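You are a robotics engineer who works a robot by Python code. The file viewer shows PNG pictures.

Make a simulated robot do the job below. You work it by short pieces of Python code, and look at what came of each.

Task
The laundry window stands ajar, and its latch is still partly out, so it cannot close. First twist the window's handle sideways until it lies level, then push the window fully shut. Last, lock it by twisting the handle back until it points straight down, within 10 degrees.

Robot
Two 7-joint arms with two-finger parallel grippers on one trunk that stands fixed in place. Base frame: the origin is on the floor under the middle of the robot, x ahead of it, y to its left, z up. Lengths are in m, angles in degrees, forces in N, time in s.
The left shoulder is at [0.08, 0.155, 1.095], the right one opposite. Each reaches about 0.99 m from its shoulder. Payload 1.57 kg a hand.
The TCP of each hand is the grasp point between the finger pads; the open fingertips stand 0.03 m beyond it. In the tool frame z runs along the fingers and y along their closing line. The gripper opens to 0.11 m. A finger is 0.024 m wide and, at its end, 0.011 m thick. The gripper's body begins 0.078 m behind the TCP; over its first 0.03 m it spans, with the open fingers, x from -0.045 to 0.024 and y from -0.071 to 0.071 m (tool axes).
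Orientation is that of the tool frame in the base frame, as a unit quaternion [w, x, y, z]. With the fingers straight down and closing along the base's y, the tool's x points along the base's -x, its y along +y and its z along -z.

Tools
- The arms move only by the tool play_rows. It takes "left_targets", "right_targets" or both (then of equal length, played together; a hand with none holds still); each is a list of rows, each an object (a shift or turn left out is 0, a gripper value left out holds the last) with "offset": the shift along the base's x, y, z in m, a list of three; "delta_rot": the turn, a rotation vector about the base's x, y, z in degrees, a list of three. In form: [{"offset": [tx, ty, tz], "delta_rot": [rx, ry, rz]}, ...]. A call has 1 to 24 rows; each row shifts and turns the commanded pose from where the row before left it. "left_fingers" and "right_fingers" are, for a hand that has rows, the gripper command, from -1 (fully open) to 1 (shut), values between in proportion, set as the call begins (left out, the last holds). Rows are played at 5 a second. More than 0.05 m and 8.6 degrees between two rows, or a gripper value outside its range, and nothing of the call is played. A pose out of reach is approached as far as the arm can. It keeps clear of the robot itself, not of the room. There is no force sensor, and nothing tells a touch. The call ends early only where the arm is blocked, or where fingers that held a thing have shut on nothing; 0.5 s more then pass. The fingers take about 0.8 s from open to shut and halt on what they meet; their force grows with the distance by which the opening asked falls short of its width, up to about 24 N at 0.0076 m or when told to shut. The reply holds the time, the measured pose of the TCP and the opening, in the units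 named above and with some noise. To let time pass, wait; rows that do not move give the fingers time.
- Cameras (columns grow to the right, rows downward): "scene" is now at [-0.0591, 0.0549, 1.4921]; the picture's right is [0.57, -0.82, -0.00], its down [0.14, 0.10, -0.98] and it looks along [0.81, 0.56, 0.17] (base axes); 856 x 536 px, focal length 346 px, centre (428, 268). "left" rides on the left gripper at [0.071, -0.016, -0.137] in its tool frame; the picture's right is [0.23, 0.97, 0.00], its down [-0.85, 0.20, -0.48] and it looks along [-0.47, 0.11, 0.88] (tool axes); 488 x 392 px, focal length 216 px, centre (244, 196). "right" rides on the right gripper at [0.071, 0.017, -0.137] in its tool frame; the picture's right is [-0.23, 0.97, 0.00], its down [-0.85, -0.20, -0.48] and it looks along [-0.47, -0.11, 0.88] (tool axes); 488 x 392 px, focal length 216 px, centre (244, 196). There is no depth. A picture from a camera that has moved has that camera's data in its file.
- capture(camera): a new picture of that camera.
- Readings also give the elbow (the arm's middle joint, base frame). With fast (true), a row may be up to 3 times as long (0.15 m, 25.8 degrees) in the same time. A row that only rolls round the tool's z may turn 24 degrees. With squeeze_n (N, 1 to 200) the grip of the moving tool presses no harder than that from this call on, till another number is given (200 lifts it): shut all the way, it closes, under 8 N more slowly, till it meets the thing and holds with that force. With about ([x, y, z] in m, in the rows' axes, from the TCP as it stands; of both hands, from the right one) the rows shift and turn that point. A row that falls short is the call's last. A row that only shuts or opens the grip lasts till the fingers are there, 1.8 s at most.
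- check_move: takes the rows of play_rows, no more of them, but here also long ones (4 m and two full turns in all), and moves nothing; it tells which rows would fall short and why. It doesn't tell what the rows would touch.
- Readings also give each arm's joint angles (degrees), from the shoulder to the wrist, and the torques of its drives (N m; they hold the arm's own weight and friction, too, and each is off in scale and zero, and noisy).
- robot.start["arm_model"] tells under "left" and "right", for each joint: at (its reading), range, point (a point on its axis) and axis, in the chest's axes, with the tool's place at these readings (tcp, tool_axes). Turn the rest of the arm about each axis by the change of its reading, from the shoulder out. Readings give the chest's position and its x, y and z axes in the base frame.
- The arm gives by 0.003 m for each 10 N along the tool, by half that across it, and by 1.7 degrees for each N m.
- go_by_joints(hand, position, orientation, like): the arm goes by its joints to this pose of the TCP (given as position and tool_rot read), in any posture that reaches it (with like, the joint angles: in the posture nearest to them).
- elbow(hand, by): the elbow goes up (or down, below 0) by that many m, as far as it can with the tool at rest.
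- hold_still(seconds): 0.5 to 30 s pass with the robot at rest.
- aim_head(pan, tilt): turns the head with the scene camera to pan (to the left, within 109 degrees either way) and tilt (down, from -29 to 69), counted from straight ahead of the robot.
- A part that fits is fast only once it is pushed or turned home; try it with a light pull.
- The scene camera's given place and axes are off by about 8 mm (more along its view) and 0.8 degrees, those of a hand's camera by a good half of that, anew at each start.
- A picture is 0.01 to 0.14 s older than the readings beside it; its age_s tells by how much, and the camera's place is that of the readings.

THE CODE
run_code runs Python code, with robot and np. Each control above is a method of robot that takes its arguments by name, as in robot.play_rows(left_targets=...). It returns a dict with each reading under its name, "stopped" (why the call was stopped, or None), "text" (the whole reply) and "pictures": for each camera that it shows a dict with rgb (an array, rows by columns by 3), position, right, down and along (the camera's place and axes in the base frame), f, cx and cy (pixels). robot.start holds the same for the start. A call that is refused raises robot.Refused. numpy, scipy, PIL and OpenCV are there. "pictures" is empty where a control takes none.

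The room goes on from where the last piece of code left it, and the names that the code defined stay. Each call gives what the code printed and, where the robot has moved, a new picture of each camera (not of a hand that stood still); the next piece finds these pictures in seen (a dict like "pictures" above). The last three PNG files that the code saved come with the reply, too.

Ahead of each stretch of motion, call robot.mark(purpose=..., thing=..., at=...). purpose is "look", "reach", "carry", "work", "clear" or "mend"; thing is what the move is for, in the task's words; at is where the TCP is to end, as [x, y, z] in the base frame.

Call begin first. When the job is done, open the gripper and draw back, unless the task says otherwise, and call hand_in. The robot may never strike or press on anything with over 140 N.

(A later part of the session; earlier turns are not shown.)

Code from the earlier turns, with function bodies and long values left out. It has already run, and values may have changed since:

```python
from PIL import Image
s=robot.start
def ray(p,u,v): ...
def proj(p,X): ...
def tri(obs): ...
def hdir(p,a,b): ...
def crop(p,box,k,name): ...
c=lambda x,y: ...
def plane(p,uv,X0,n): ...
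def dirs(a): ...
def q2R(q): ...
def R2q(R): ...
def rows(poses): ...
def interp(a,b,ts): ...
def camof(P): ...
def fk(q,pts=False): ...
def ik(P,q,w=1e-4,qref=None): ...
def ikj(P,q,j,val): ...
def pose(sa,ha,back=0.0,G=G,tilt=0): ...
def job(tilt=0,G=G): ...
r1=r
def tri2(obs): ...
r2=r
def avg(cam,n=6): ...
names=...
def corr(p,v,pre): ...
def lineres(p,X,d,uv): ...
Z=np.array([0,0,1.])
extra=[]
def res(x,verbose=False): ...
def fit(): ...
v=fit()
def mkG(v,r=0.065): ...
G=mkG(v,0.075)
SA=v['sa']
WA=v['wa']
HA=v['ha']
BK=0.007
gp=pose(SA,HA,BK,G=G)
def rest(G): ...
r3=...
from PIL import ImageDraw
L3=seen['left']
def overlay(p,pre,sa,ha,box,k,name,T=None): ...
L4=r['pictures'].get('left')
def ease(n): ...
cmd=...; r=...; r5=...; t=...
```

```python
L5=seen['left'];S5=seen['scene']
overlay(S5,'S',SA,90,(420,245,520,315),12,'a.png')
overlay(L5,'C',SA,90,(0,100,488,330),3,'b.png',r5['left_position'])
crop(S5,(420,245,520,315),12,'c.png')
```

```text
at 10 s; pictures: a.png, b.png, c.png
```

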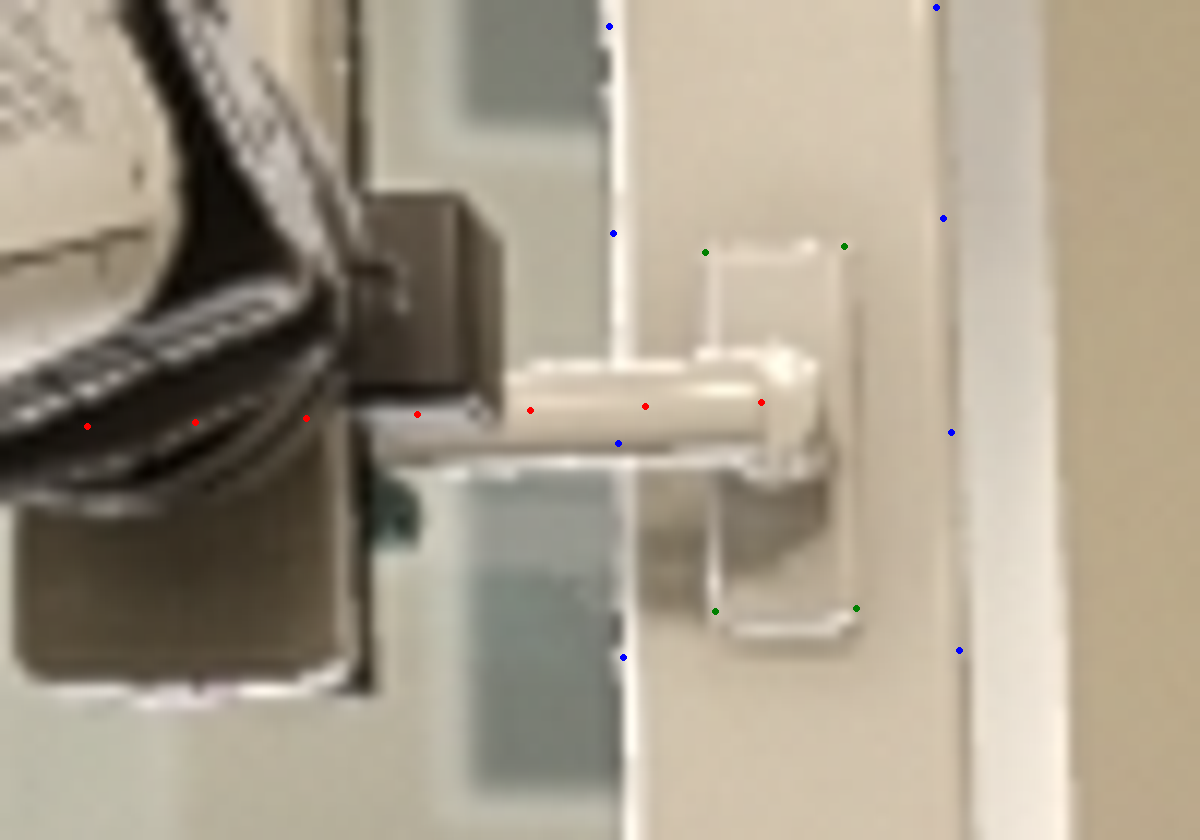

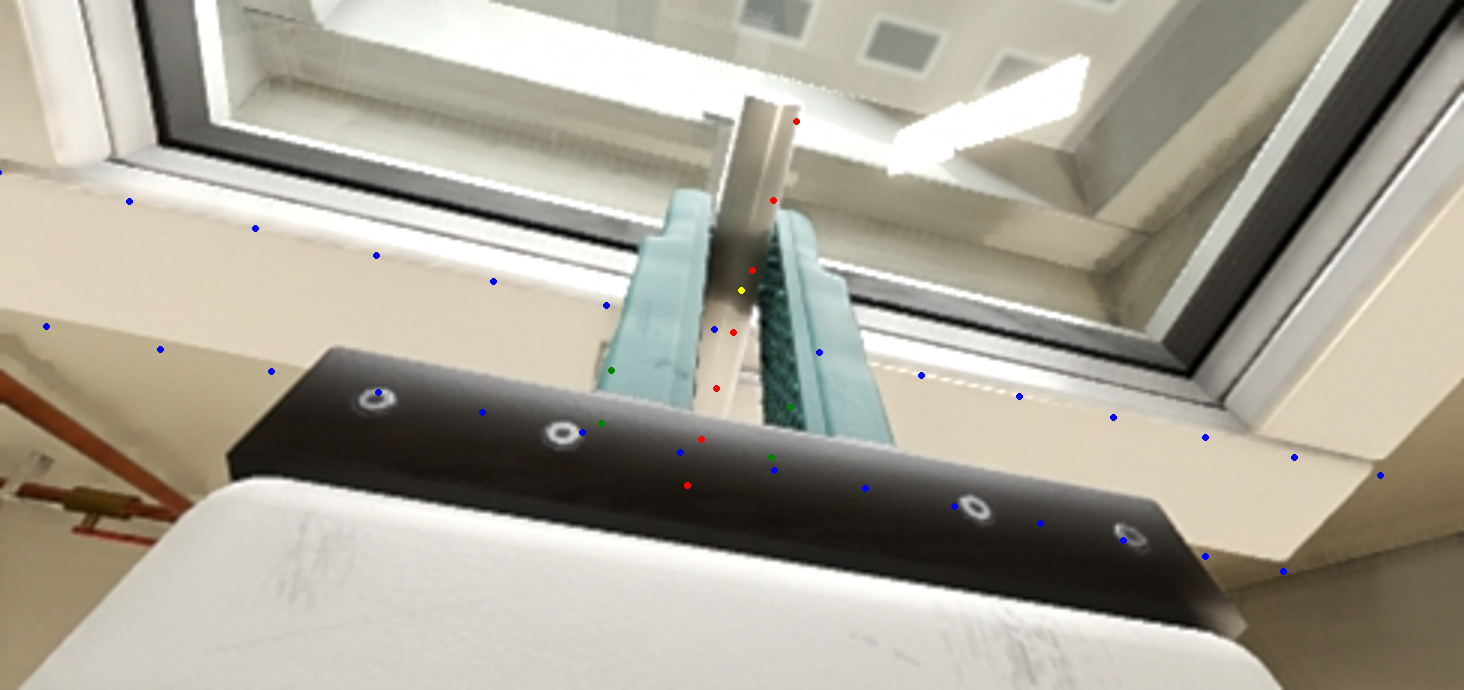

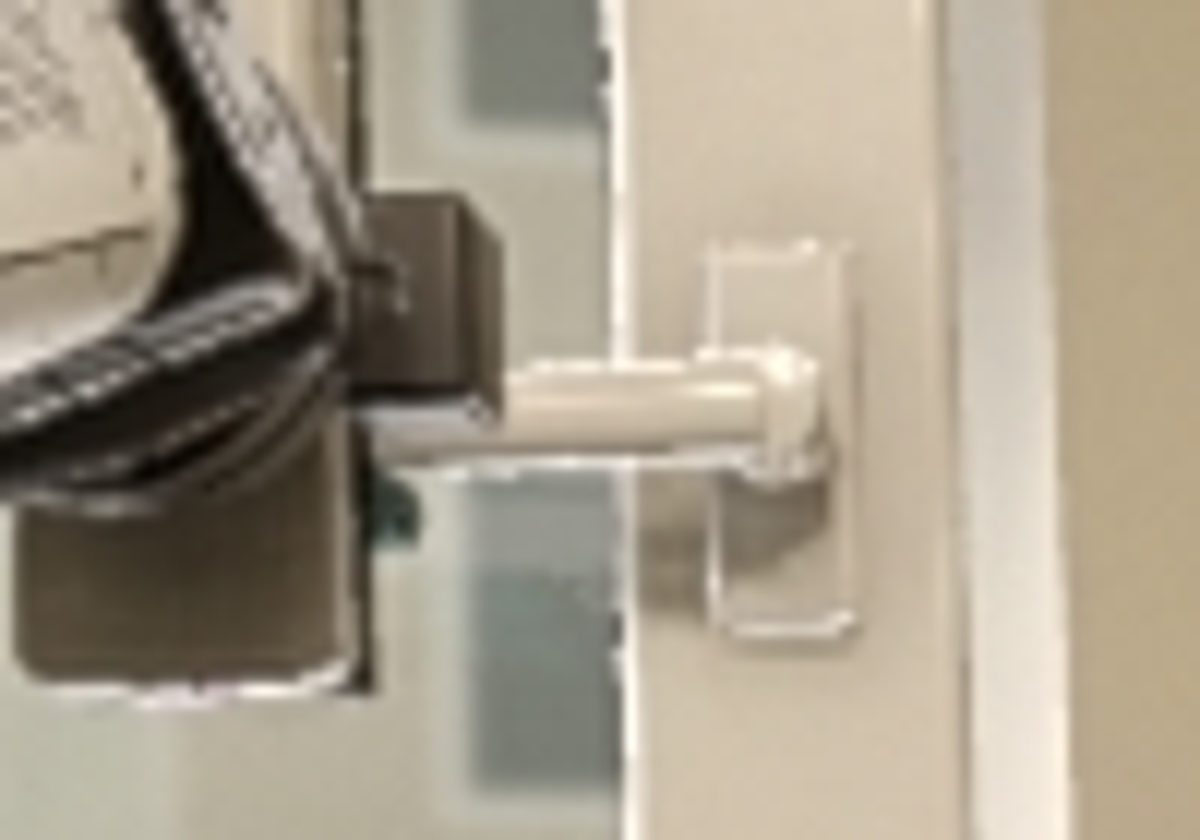

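```python
names['ha5']=(89,2)
K=list(names);x0=np.array([names[k][0] for k in K],float);sg=np.array([names[k][1] for k in K])
def ex1(v,P,Ln):
    g=mkG(v);ts,ns=dirs(v['sa']);pt=lambda a,z,o=0:g['H']+a*ts-(o+v['e'])*ns+z*Z
    l3,l5=corr(L3,v,'C'),corr(L5,v,'C');S=corr(S5,v,'S')
    lv=lambda h,rr:pose(v['sa'],h,G={**g,'r':rr})[0]
    P(l3,lv(v['ha'],v['L']),(262.1,134),.7);Ln(l3,pt(v['a3'],1.5),Z,(160+110/7,110));Ln(l3,pt(v['a3'],1.55),Z,(160+218/7,110+440/7))
    P(l3,pt(g['a']+v['rw'],g['z']-v['rh'],v['rt']),(160+380/7,110+705/7),.7)
    P(l5,pt(v['a3'],v['z1']),(428,286.9));P(l5,pt(v['a2'],v['z1']),(458.3,254.3));Ln(l5,pt(v['a3'],1.4),Z,(0,100+308/3))
    P(l5,lv(v['ha5'],v['L']),(257.7,134),.7)
    d=lv(v['ha5'],1)-lv(v['ha5'],0)
    Ln(l5,lv(v['ha5'],.03),d,(720/3,100+385/3),.5)
    Ln(S,lv(v['ha5'],0),d,(420+510/12,245+423/12),2);Ln(S,lv(v['ha5'],0),d,(420+700/12,245+410/12),2)
extra[:]=[ex1];v_old=v
v=fit();g=mkG(v,.075)
for vv in(v_old,v):
    g=mkG(vv,.075)
    print(pose(vv['sa'],0,G={**g,'r':0})[0],pose(vv['sa'],90,BK,G=g)[0],pose(vv['wa'],90,BK,G=g)[0],pose(vv['wa'],90,BK,G=g)[0]-pose(vv['sa'],90,BK,G=g)[0])
crop(L4,(200,110,310,250),6,'a.png');crop(L5,(200,110,310,250),6,'b.png')
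```

```text
[[-0.1, 0.4], [-0.1, 0.3], [0.2, 0.4], [-0.0, 0.9], [0.4, 0.3], [0.5, 0.2], [0.3, -0.2], [-0.7, -0.8], [-0.3, -0.0], [-0.0, 0.1], [0.6, -0.7], [-0.5], [0.5], [0.1], [-0.3], [-0.5], [-0.1], [0.3, 0.1], [0.6, 1.3], [-0.6, -0.7], [-0.1, 0.7], [-0.5, 1.0], [-0.1], [0.6], [-0.5, -0.1], [-0.3, 0.1], [-0.6, -1.6], [-0.8, -0.8], [0.1, 0.0], [-0.0], [-0.3], [0.5], [-0.2], [0.1], [-0.0], [0.1], [-0.1], [0.3, 0.3], [0.2, -0.3], [0.0, -0.1], [0.2, 0.2], [0.0, -0.5], [-0.9, -0.2], [-0.7, -0.6], [0.4, -0.2], [1.0], [0.9], [0.3, -0.1], [-0.8, 0.5], [0.8, 1.0], [-0.1], [0.2, 0.3], [0.9], [0.3], [-0.6]]
Hx=0.4602±0.0022, Hy=0.8344±0.0045, sa=-69.5163±0.1194, wa=-44.5833±0.3771, e=-0.0012±0.0032, a0=0.0041±0.0032, a1=0.0644±0.0031, a2=0.4670±0.0037, a3=0.5278±0.0037, z0=1.3192±0.0011, z1=1.8732±0.0014, dah=-0.0004±0.0004, dzh=0.0011±0.0006, off=0.0483±0.0017, L=0.1209±0.0007, ha=19.4974±0.2069, top=0.0070±0.0012, rw=0.0127±0.0004, rh=0.0327±0.0004, rt=0.0135±0.0012, fw=0.0106±0.0005, wd=0.8529±0.0028, zr=1.9115±0.0023, fd=0.0245±0.0058, zs=1.2802±0.0019, so=-0.4230±0.0061, sz=1.1220±0.0025, sw=0.0404±0.0007, S0=0.0080±0.0026, S1=-0.0055±0.0023, S2=-0.0068±0.0024, S3=-0.1334±0.1717, S4=0.0494±0.1757, S5=-0.1239±0.0745, C0=-0.0017±0.0006, C1=-0.0011±0.0007, C2=-0.0078±0.0009, C3=-0.2218±0.1269, C4=-0.1317±0.1008, C5=-0.3018±0.0506, ha5=86.2350±0.4117 54.89978258142742
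[0.5866 0.3512 1.5944] [0.5542 0.4192 1.5944] [0.7203 0.4994 1.5944] [0.1661 0.0802 0.    ]
[0.5901 0.3523 1.5973] [0.5573 0.4201 1.5973] [0.7229 0.4996 1.5973] [0.1656 0.0795 0.    ]
Traceback (most recent call last):
  File "code21", line 20, in <module>
    crop(L4,(200,110,310,250),6,'a.png');crop(L5,(200,110,310,250),6,'b.png')
    ~~~~^^^^^^^^^^^^^^^^^^^^^^^^^^^^^^^^
  File "code2", line 21, in crop
    im=Image.fromarray(p['rgb']).crop(box); im.resize((im.width*k,im.height*k),Image.BICUBIC).save(name)
                       ~^^^^^^^
TypeError: 'NoneType' object is not subscriptable
at 10 s; pictures: none, as the robot has not moved
```

```python
G=mkG(v,.075);SA=v['sa'];WA=v['wa']
ts,ns=dirs(SA)
piv=pose(SA,0,G={**G,'r':0})[0]
act=np.array(r5['left_position'])
G['r']=float(-(act-piv)@ts);BK=float(-(cmd[0]-piv)@ns);print(G['r'],BK)
HL=91.0
p0=pose(SA,HL,BK,G=G);print(p0[0]-cmd[0])
path=[pose(SA+(WA-1.2-SA)*t,HL,BK,G=G) for t in ease(13)]
t=robot.check_move(left_targets=rows([cmd]+path+rest(G)[5:]))['text'];print(t)
def rep(r,c):
    print(r['stopped'],'t',r['time_s'],'pos',r['left_position'],'lag(tool mm)',(c[1].inv().apply(c[0]-r['left_position'])*1000).round(1),'rot',(c[1].inv()*q2R(r['left_tool_rot'])).as_rotvec(degrees=True).round(1),'open',r['left_opening'],'\n  q',r['left_joint angles'],'tau',r['left_joint torques'])
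if t.startswith('every'):
    robot.mark(purpose='work',thing="twist the window's handle level",at=p0[0].tolist())
    r=robot.play_rows(left_targets=rows([cmd,p0]));cmd=p0;rep(r,cmd)
    if r['stopped'] is None and abs(r['left_joint torques'][5])<8:
        robot.mark(purpose='work',thing="push the window shut",at=pose(WA,HL,BK,G=G)[0].tolist())
        r=robot.play_rows(left_targets=rows(path));cmd=path[-1];rep(r,cmd);r6=r
```

```text
0.07708947868417473 0.010218701194690583
[-0.0007  0.0018  0.0043]
every row is in reach
None t 10.2 pos [0.554, 0.4205, 1.5954] lag(tool mm) [ 0.6  3.2 -0.3] rot [ 0.7 -0.3 -0.5] open 0.0166 
  q [24.9, -14.6, 1.8, 87.8, 12.7, 14.5, -110.8] tau [1.76, -15.62, 1.63, -19.9, -0.28, -6.02, -0.27]
None t 14.1 pos [0.7139, 0.4938, 1.5962] lag(tool mm) [ 1.1  2.4 -1.6] rot [ 1.1 -0.1 -0.5] open 0.0166 
  q [25.0, 18.0, 23.5, 51.0, -79.1, 40.8, -35.0] tau [-2.37, -35.0, 3.02, -19.88, -5.26, -3.96, -0.52]
at 14 s; pictures: scene, left
```

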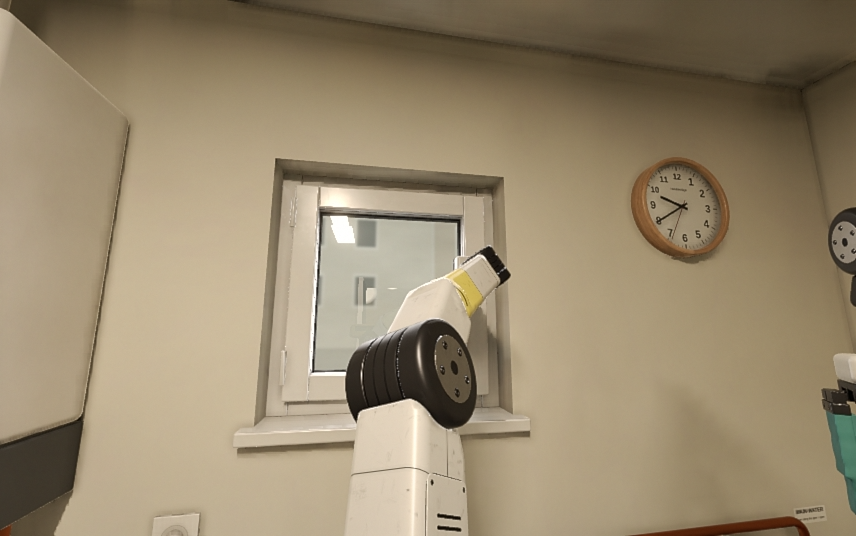

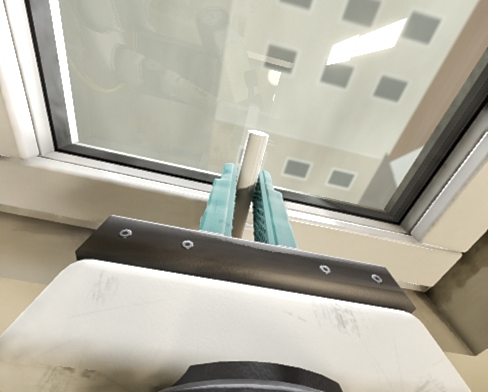

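```python
S6=seen['scene'];L6=seen['left']
print({k:b for k,b in S6.items() if k!='rgb'})
crop(S6,(265,150,515,230),6,'a.png')
crop(S6,(255,340,515,430),6,'b.png')
for a in(WA-2,WA-1.2,WA):
    ts,ns=dirs(a);print(a,[((proj(corr(S6,v,'S'),G['H']+v[k]*ts-v['e']*ns+v['z1']*Z)-(265,150))*6).round() for k in('a0','a1','a2','a3')])
def J(q):
    P,R=fk(q);o=[]
    for i in range(7):
        d=np.array(q,float);d[i]+=.01;P2,R2=fk(d);o.append(np.r_[P2-P,(R2*R.inv()).as_rotvec()]/np.radians(.01))
    return np.array(o)
print(J(r6['left_joint angles'])[:,:3]@cmd[1].as_matrix())
```

```text
{'position': array([-0.0559,  0.0552,  1.4922]), 'right': array([ 0.5682, -0.8229, -0.0016]), 'down': array([ 0.1395,  0.0983, -0.9853]), 'along': array([0.8109, 0.5597, 0.1707]), 'f': 346.5, 'cx': 428.0, 'cy': 268.0, 'age_s': 0.063}
-46.58325188456485 [array([187., 206.]), array([327., 215.]), array([1196.,  267.]), array([1318.,  274.])]
-45.783251884564855 [array([187., 206.]), array([327., 215.]), array([1192.,  272.]), array([1313.,  280.])]
-44.58325188456485 [array([187., 206.]), array([327., 217.]), array([1186.,  279.]), array([1305.,  288.])]
[[ 0.6185 -0.1106  0.2495]
 [-0.273  -0.6991  0.4439]
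 [-0.4277  0.0884 -0.1814]
 [-0.248  -0.4661  0.0638]
 [-0.0929 -0.1289 -0.0024]
 [ 0.1972 -0.142  -0.0023]
 [-0.     -0.     -0.    ]]
at 14 s; pictures: a.png, b.png
```

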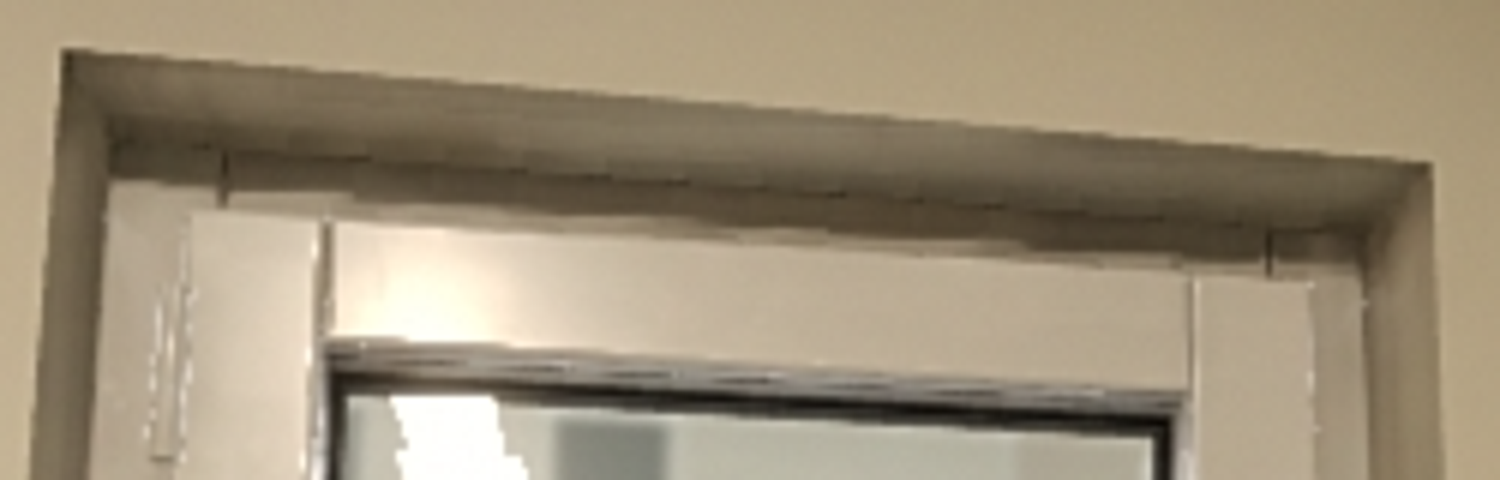

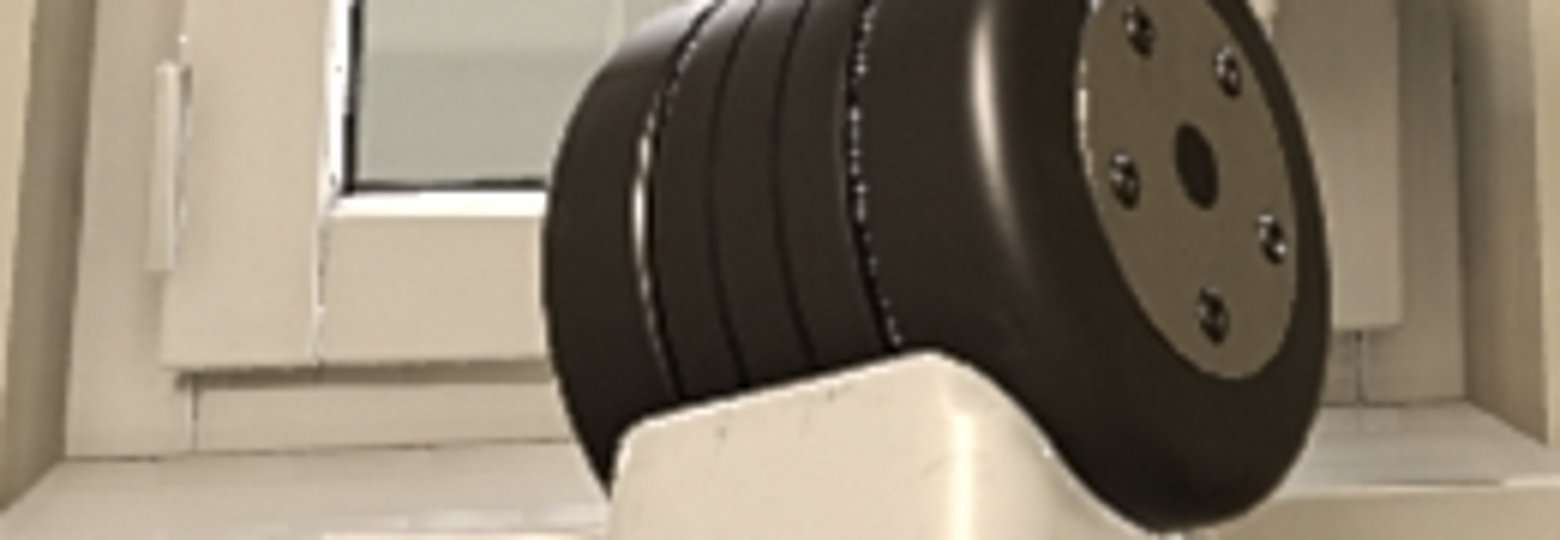

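```python
ca=lambda x,y:(265+x/6,150+y/6);cb=lambda x,y:(255+x/6,340+y/6)
Sc=corr(S6,v,'S')
print('sash',hdir(Sc,ca(190,209),ca(1313,282))[1],hdir(Sc,cb(162,370),cb(1400,327))[1])
print('frame',hdir(Sc,ca(63,47),ca(1433,164))[1],hdir(Sc,ca(110,143),ca(1367,233))[1],hdir(Sc,cb(65,460),cb(1465,400))[1])
def Ft(r,c):
    j=J(r['left_joint angles']);q=r['left_joint angles'];P,R,pts=fk(q,True)
    return np.linalg.lstsq(j[:6,:3]@c[1].as_matrix(),(np.array(r['left_joint torques'])-gravB(q)@gm)[:6],rcond=None)[0].round(1)
def gravB(q):
    def h(q):
        P,R,pts=fk(q,True);return np.array([pts[3][2],pts[5][2],P[2]])
    o=[]
    for i in range(7):
        d=np.array(q,float);d[i]+=.01;o.append((h(d)-h(q))/np.radians(.01))
    return np.array(o)
fr=[s,r1,r2,r3]
gm=np.linalg.lstsq(np.vstack([gravB(x['left_joint angles']) for x in fr]),np.concatenate([x['left_joint torques'] for x in fr]),rcond=None)[0];print(gm,Ft(r6,cmd))
HL=90.0;A1=WA+0.1
path=[cmd,pose(WA-.5,90.4,BK,G=G),pose(A1,HL,BK,G=G)]
robot.mark(purpose='work',thing="push the window shut",at=path[-1][0].tolist())
r=robot.play_rows(left_targets=rows(path));cmd=path[-1];rep(r,cmd);r7=r;print(Ft(r,cmd))
```

```text
sash -45.80946434961156 -45.35332150183514
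frame -44.62087837626485 -45.513664699652914 -45.00295322844548
[33.7271 16.4784  5.3881] [ 2.7 26.5  4.3]
None t 14.8 pos [0.7191, 0.4972, 1.5957] lag(tool mm) [1.  1.6 1.9] rot [ 1.3 -0.5  0.1] open 0.0166 
  q [23.9, 19.7, 23.3, 48.5, -79.7, 42.1, -35.4] tau [-1.48, -31.03, 2.33, -19.27, -4.79, -4.42, -0.01]
[-0.5 27.8 14.9]
at 15 s; pictures: scene, left
```

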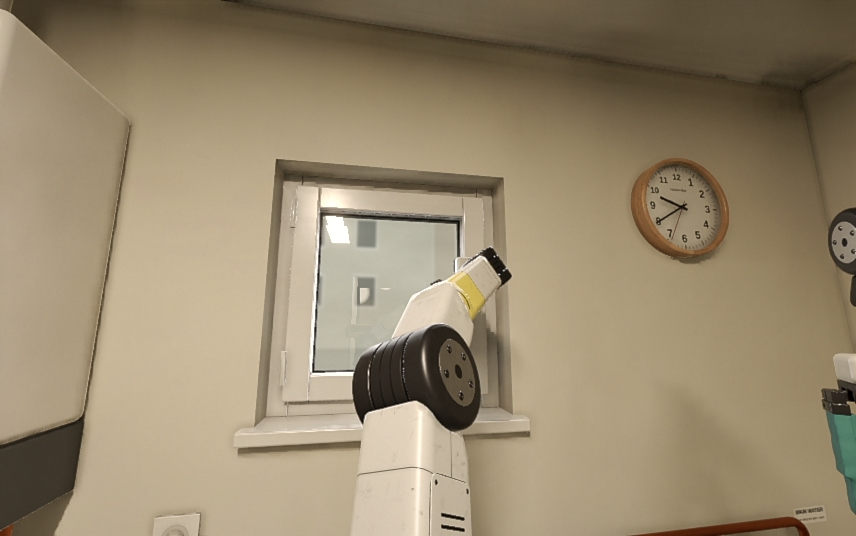

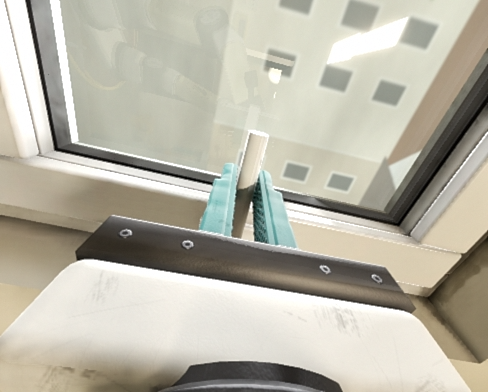

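```python
S7=seen['scene'];L7=seen['left']
def lamp(p):
    a=p['rgb'][218:250,318:362].min(2).astype(float);w=np.clip(a-215,0,30);yy,xx=np.mgrid[218:250,318:362]
    u=((w*xx).sum()/w.sum(),(w*yy).sum()/w.sum());d=ray(p,*u);return np.round(u,2),np.degrees(np.arctan2(d[1],d[0])).round(3)
A1=WA+0.8;HL=89.2
path=[cmd,pose(A1,HL,BK,G=G)]
robot.mark(purpose='work',thing="push the window shut",at=path[-1][0].tolist())
r=robot.play_rows(left_targets=rows(path));cmd=path[-1];rep(r,cmd);r8=r;print(Ft(r,cmd))
S8=robot.capture(camera='scene')['pictures']['scene']
print(lamp(S6),lamp(S7),lamp(S8))
```

```text
None t 15.3 pos [0.7195, 0.4972, 1.5956] lag(tool mm) [0.5 0.6 6.7] rot [ 0.9 -0.2  0.7] open 0.0169 
  q [23.0, 20.3, 22.5, 48.0, -81.2, 42.9, -33.9] tau [-0.71, -28.8, 2.19, -18.81, -4.67, -5.27, 0.21]
[-3.3 29.3 22.2]
(array([342.28, 230.25]), np.float64(48.959)) (array([336.89, 230.41]), np.float64(49.833)) (array([336.86, 230.64]), np.float64(49.833))
at 15 s; pictures: scene
```

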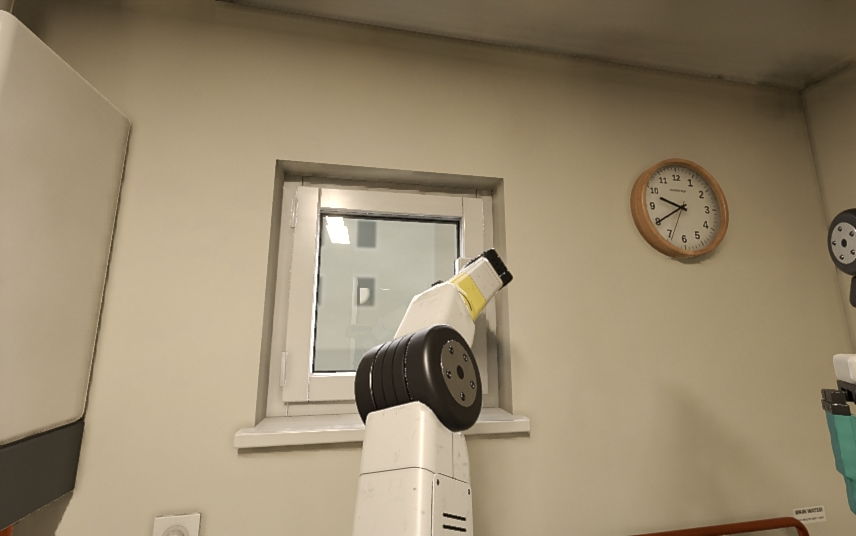

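```python
SC=-44.85
ts,ns=dirs(SC);act=np.array(r8['left_position'])
pv=pose(SC,0,G={**G,'r':0})[0];print(pv,-(act-pv)@ts,-(act-pv)@ns)
BK0=float(-(act-pv)@ns)
G['z']=1.5962
path=[cmd]+[pose(SC,89.5+(1.0-89.5)*t,BK0-0.0055+0.003*t,G=G) for t in ease(17)[1:]]
t=robot.check_move(left_targets=rows(path))['text'];print(t,rows(path)[0])
if t.startswith('every'):
    robot.mark(purpose='work',thing="twist the window's handle down to lock it",at=path[-1][0].tolist())
    r=robot.play_rows(left_targets=rows(path));cmd=path[-1];rep(r,cmd);r9=r;print(Ft(r,cmd))
```

```text
[0.7794 0.4505 1.5973] 0.07541172747941532 0.009127837498440417
every row is in reach {'offset': [-0.0015593523865091719, -0.00032540730414154506, -0.004371098864146106], 'delta_rot': [-1.7225670478297328, -1.7641556049713811, -1.0665834858645729]}
None t 19.0 pos [0.7673, 0.4525, 1.5229] lag(tool mm) [ 3.6 -8.7  0.5] rot [-0.5 -0.   1. ] open 0.0186 
  q [17.8, 22.2, 19.8, 59.5, -97.5, 44.4, 75.0] tau [-9.07, -22.86, 8.72, -12.04, -2.38, -4.35, 0.45]
[-14.2 -12.9   8. ]
at 19 s; pictures: scene, left
```

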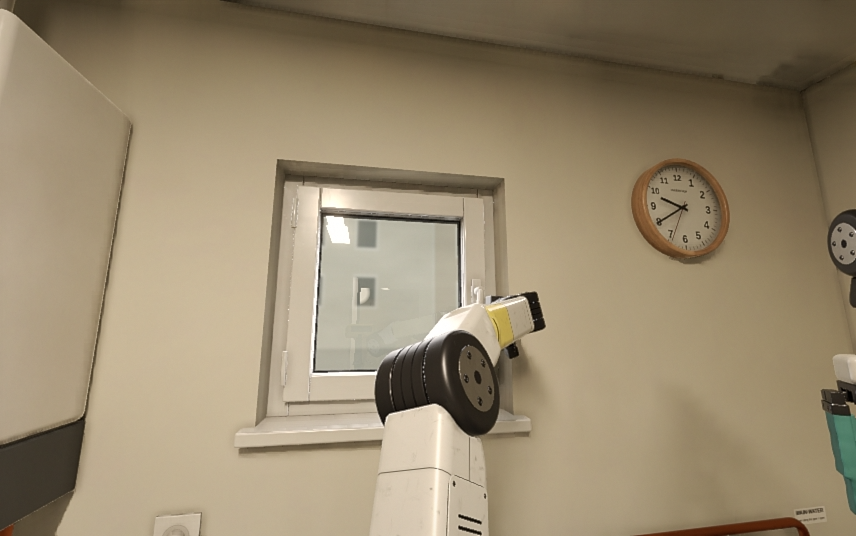

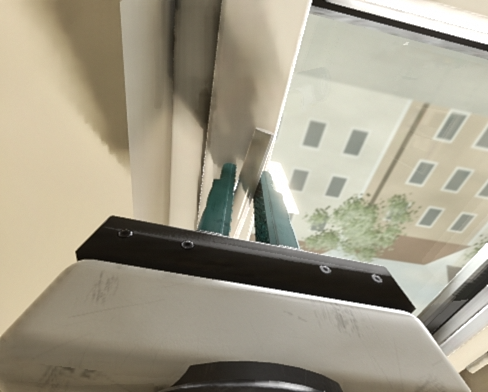

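```python
S9=seen['scene'];L9=seen['left'];print(lamp(S9))
crop(L9,(190,110,300,250),9,'a.png')
overlay(L9,'C',SC,0,(150,0,350,260),5,'b.png',r9['left_position'])
overlay(S9,'S',SC,0,(450,260,510,330),14,'c.png')
print(fk(r9['left_joint angles'])[0],cmd[0],r9['text'])
```

```text
(array([337.15, 230.54]), np.float64(49.81))
[0.7625 0.4509 1.5264] [0.7738 0.4467 1.5191] time_s: 19.0
left_position: [0.7673, 0.4525, 1.5229]
left_tool_rot: [0.647, -0.263, 0.656, 0.286]
left_opening: 0.0186
left_joint angles: [17.8, 22.2, 19.8, 59.5, -97.5, 44.4, 75.0]
left_joint torques: [-9.07, -22.86, 8.72, -12.04, -2.38, -4.35, 0.45]
left_elbow: [0.2573, 0.2545, 1.4336]
right_position: [0.4942, -0.1531, 1.3395]
right_tool_rot: [0.0, 0.0, 1.0, -0.002]
right_opening: 0.1099
right_joint angles: [-12.4, 6.6, -1.9, 73.4, -9.0, 101.5, 8.8]
right_joint torques: [-2.09, -11.19, 1.61, -7.1, 0.07, 0.02, 0.02]
right_elbow: [0.1615, -0.1997, 1.4799]
left joints allow a turn about the tool's z of: [250.0, -90.0]
chest position: [0.0825, 0.0009, 1.0961]
chest axes: [[1.0, 0.0, -0.0022], [0.0, 1.0, -0.0012], [0.0022, 0.0012, 1.0]]
head pan, tilt: [34.6, -10.1]
at 19 s; pictures: a.png, b.png, c.png
```

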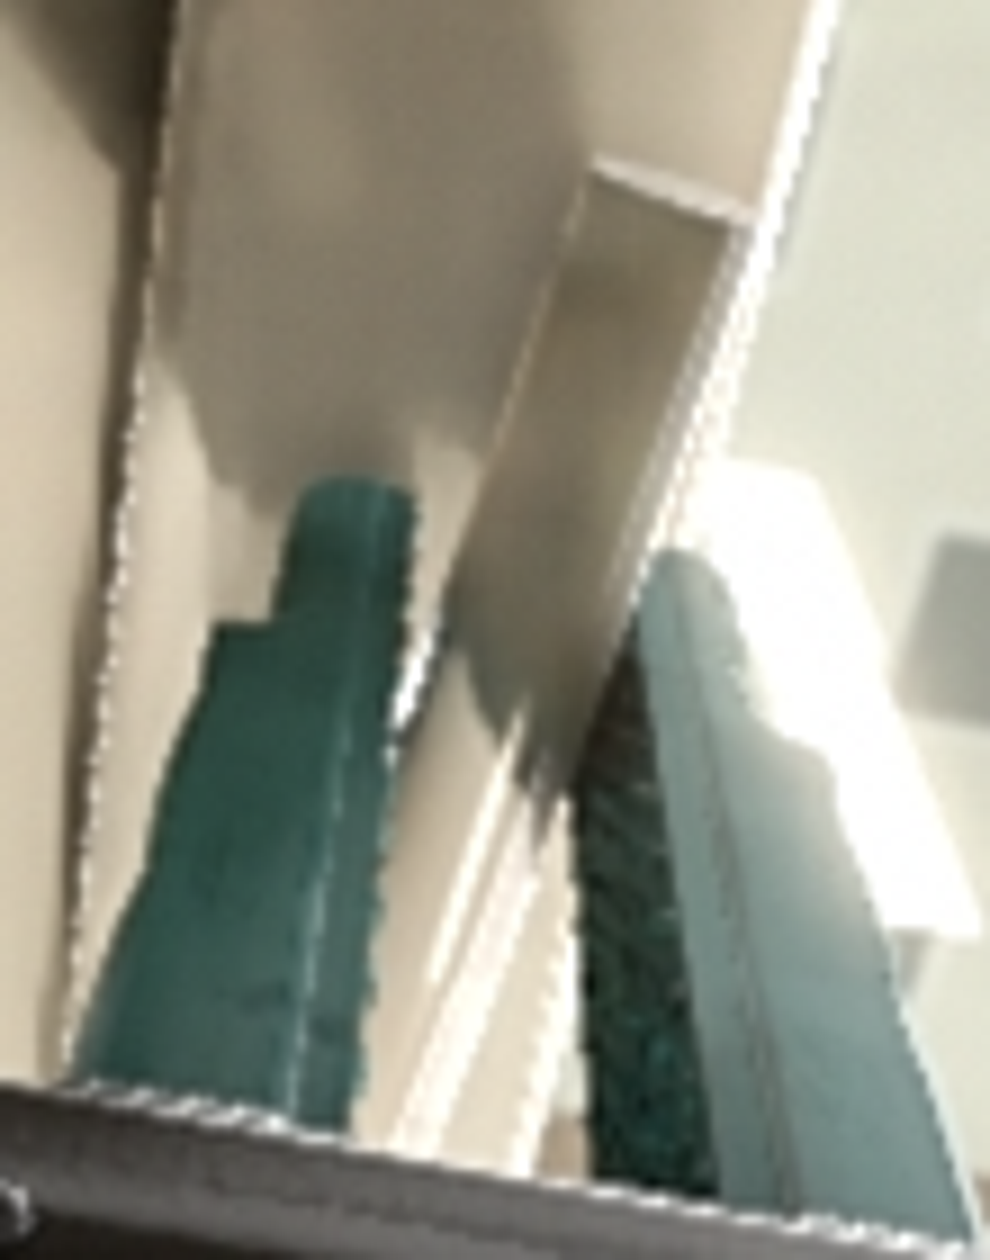

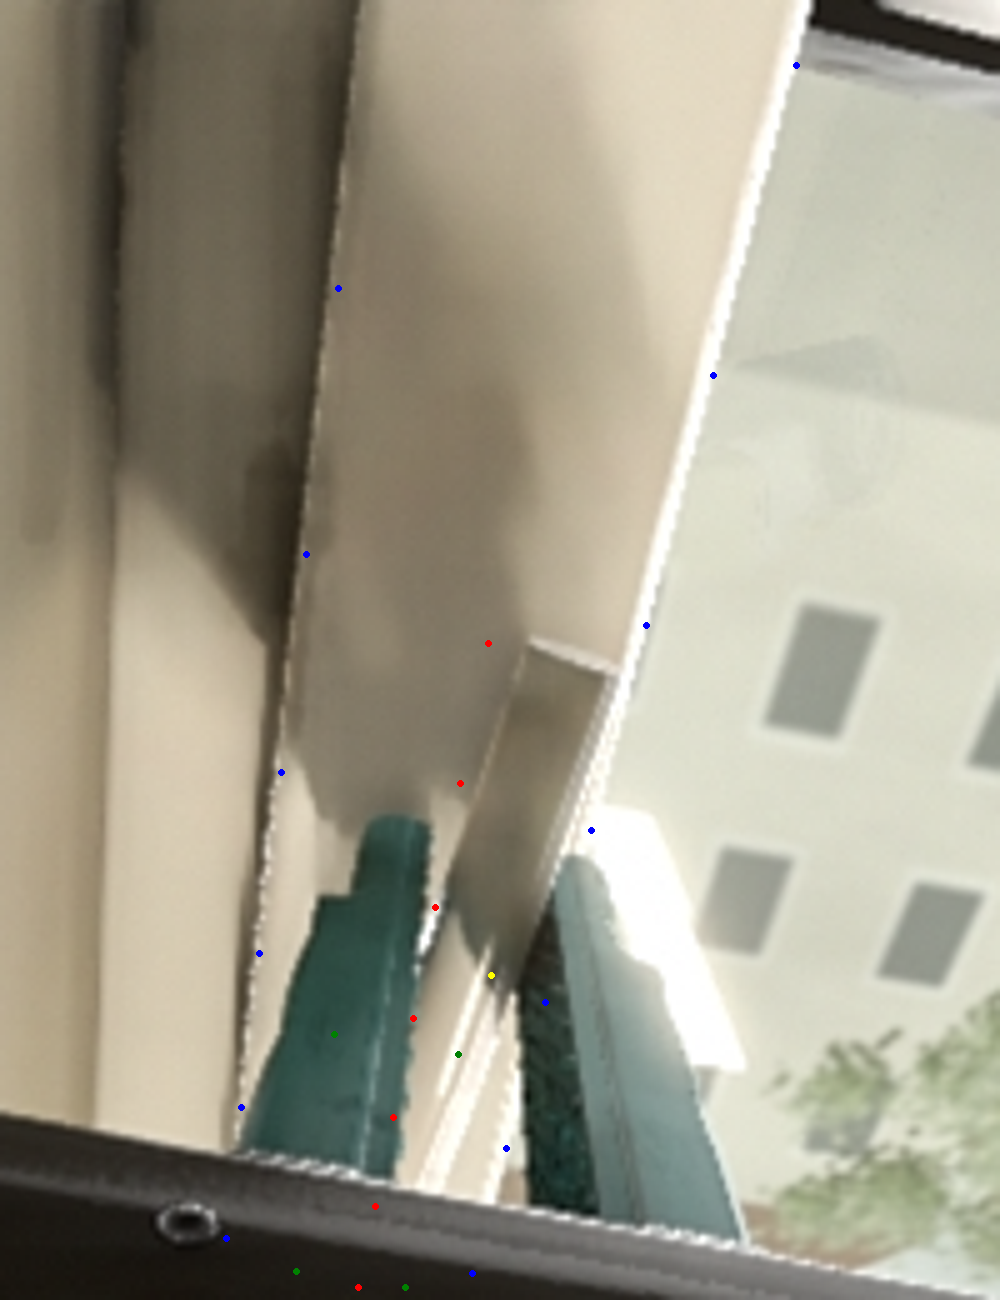

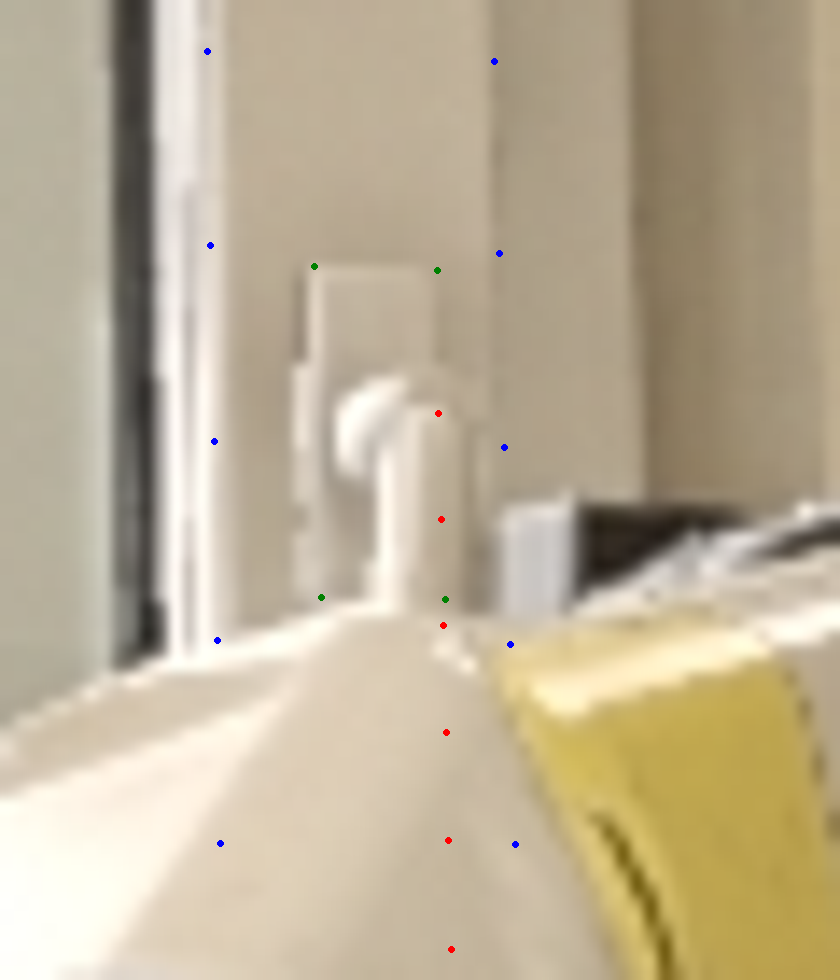

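```python
def levang(p,a,b,pre='C'):
    pc=corr(p,v,pre);ts,ns=dirs(SC);d=np.cross(np.cross(ray(pc,*a),ray(pc,*b)),ns)
    if d[2]>0:d=-d
    return np.degrees(np.arctan2(-d@ts,-d[2]))
print(levang(L9,(190+672/9,110+195/9),(190+440/9,110+1150/9)),levang(L9,(150+360/5,0),(150+237/5,1140/5)))
path=[cmd]+[pose(SC,h,BK0-0.002,G=G) for h in(-1.5,-4)]
robot.mark(purpose='work',thing="twist the window's handle down to lock it",at=path[-1][0].tolist())
r=robot.play_rows(left_targets=rows(path));cmd=path[-1];rep(r,cmd);r10=r;print(Ft(r,cmd))
L10=robot.capture(camera='left')['pictures']['left']
crop(L10,(190,110,300,250),9,'a.png')
overlay(L10,'C',SC,0,(150,0,350,260),5,'b.png',r['left_position'])
```

```text
0.1703922621806289 -0.4083654772652858
None t 19.9 pos [0.7721, 0.4478, 1.5231] lag(tool mm) [ 4.4 -8.4 -0.1] rot [-1.1 -0.1  1.1] open 0.0183 
  q [16.8, 23.2, 19.9, 58.2, -97.8, 45.5, 79.6] tau [-9.56, -22.79, 8.7, -11.93, -2.26, -4.17, 0.41]
[-12.9 -14.4   7.8]
at 20 s; pictures: scene, left, a.png, b.png
```

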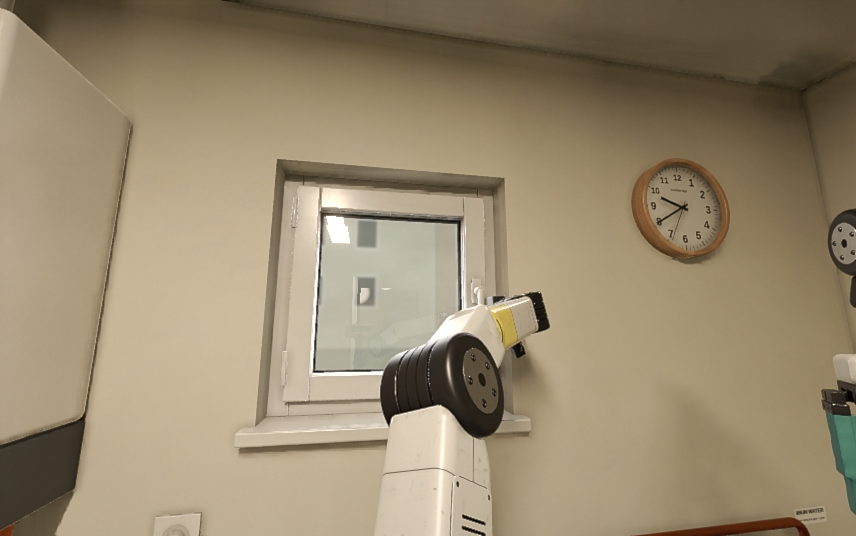

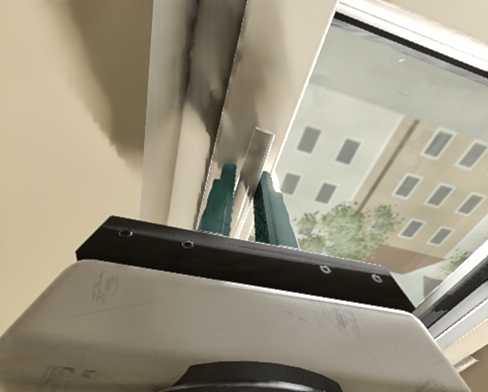

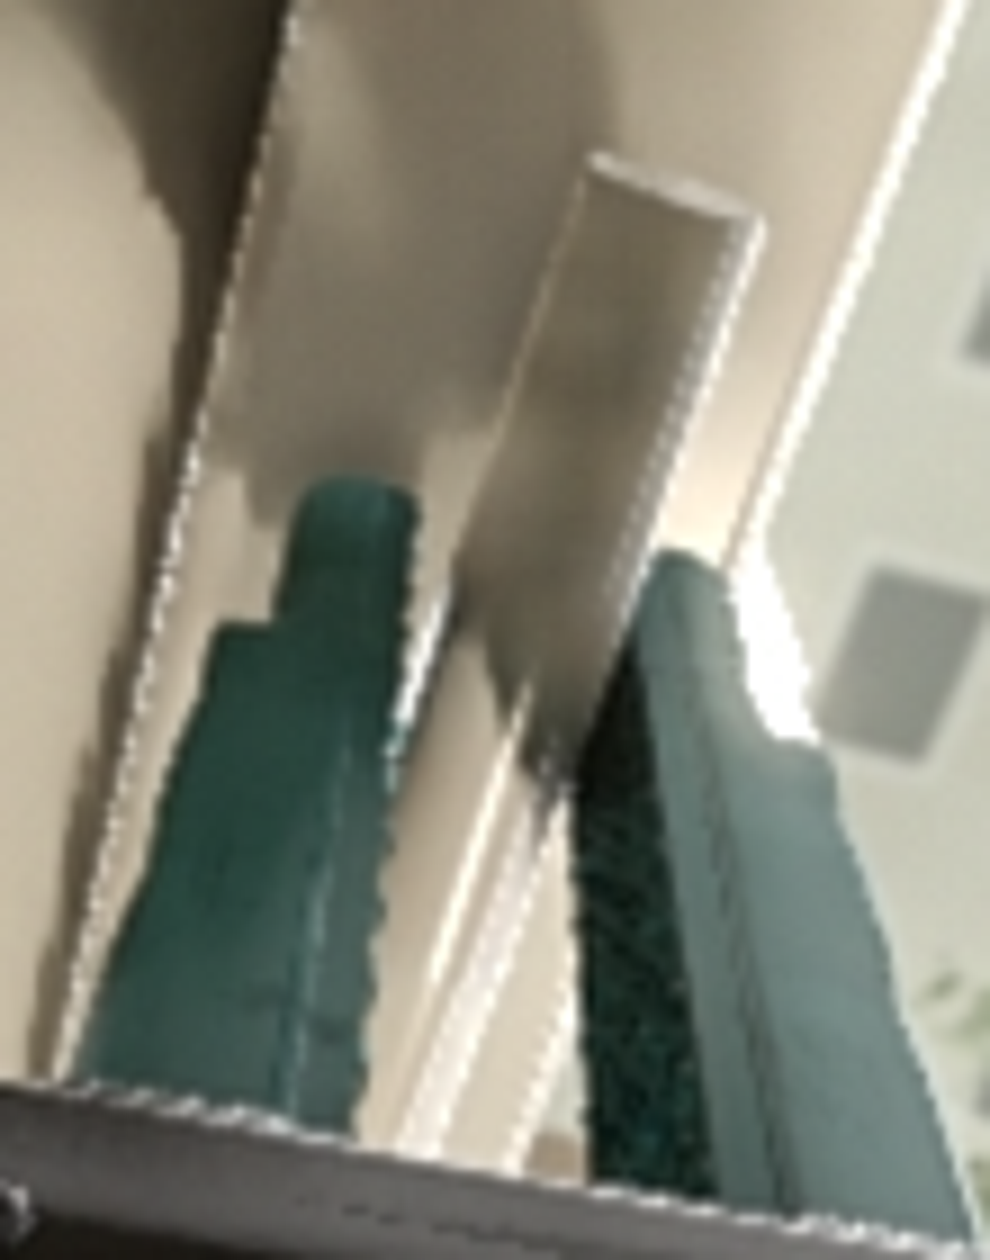

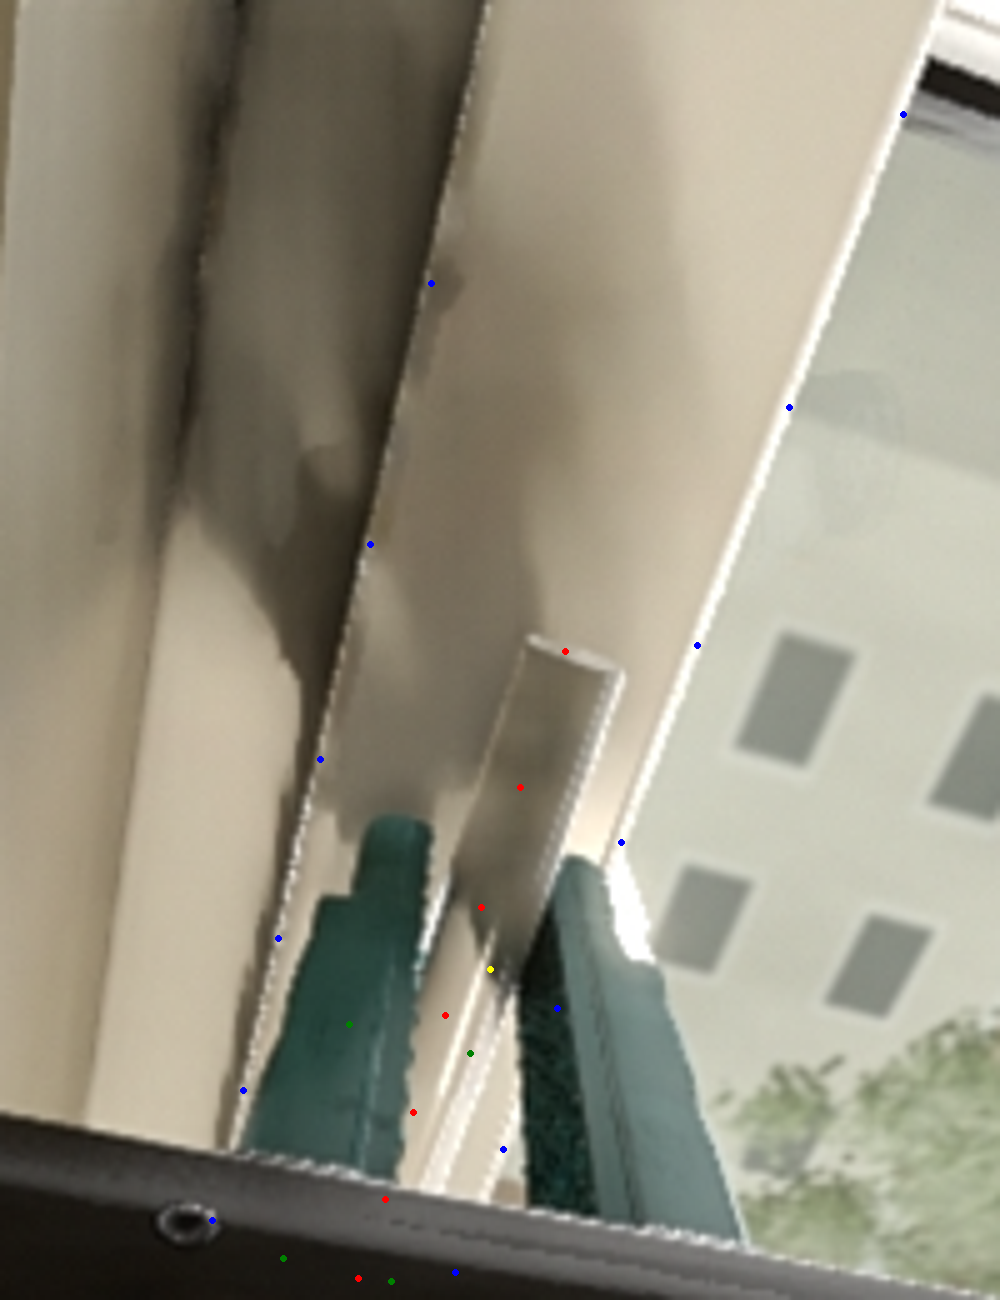

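```python
rel=pose(SC,1.0,BK0,G={**G,'r':G['r']-0.002})
mid=(rel[0]-0.075*dirs(SC)[1],rel[1]);end=(rel[0]-0.14*dirs(SC)[1]-0.02*Z,rel[1])
t=robot.check_move(left_targets=rows([cmd,rel,mid,end]))['text'];print(t)
robot.mark(purpose='clear',thing="window's handle",at=end[0].tolist())
r=robot.play_rows(left_targets=rows([cmd,rel])+[{}],left_fingers=0.05);cmd=rel;rep(r,cmd)
if t.startswith('every') and r['left_opening']>0.035:
    r=robot.play_rows(left_targets=rows(interp(rel,mid,[0,.25,.6,1])));cmd=mid;rep(r,cmd)
    r=robot.play_rows(left_targets=rows(interp(mid,end,[0,.4,.75,1])),left_fingers=-1);cmd=end;rep(r,cmd)
```

```text
every row is in reach
None t 21.7 pos [0.7712, 0.4435, 1.5217] lag(tool mm) [0.6 0.4 1.6] rot [ 0.2 -0.2 -0.3] open 0.052 
  q [17.1, 22.3, 19.6, 59.8, -97.9, 44.2, 76.9] tau [-2.25, -18.49, 3.26, -8.34, -0.93, -0.3, -0.03]
None t 23.3 pos [0.7185, 0.3922, 1.5214] lag(tool mm) [ 0.3 -0.8  0.1] rot [-0.  -0.3 -0.1] open 0.052 
  q [14.7, 12.2, 19.4, 75.4, -100.4, 48.7, 84.6] tau [-1.29, -15.39, 3.13, -8.07, -0.97, -0.28, -0.05]
None t 24.5 pos [0.6716, 0.3446, 1.5025] lag(tool mm) [ 1.4 -0.5  2. ] rot [0.1 0.1 0.4] open 0.1096 
  q [12.2, 4.8, 20.4, 88.7, -102.1, 53.6, 91.0] tau [-1.04, -12.26, 2.99, -8.65, -1.05, 0.05, -0.06]
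at 25 s; pictures: scene, left
```

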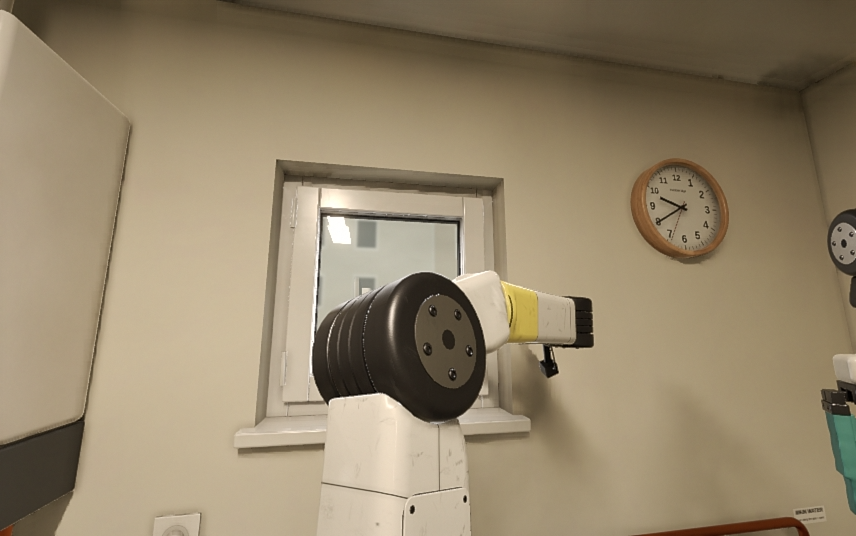

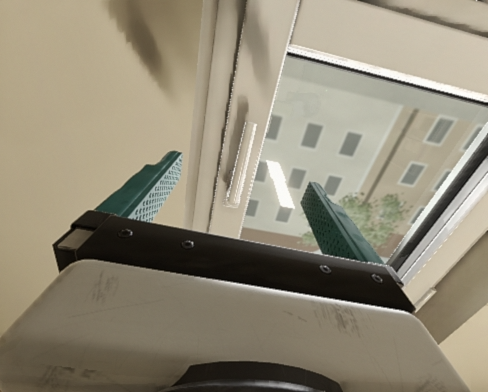

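```python
LF=seen['left'];SF=seen['scene'];print(lamp(SF),lamp(S8))
overlay(LF,'C',SC,0,(190,100,300,230),9,'a.png')
crop(LF,(150,0,330,240),5,'b.png')
print(levang(LF,(251,122),(232.5,203)))
```

```text
(array([338.22, 230.74]), np.float64(49.619)) (array([336.86, 230.64]), np.float64(49.833))
0.6016413660015119
at 25 s; pictures: a.png, b.png
```

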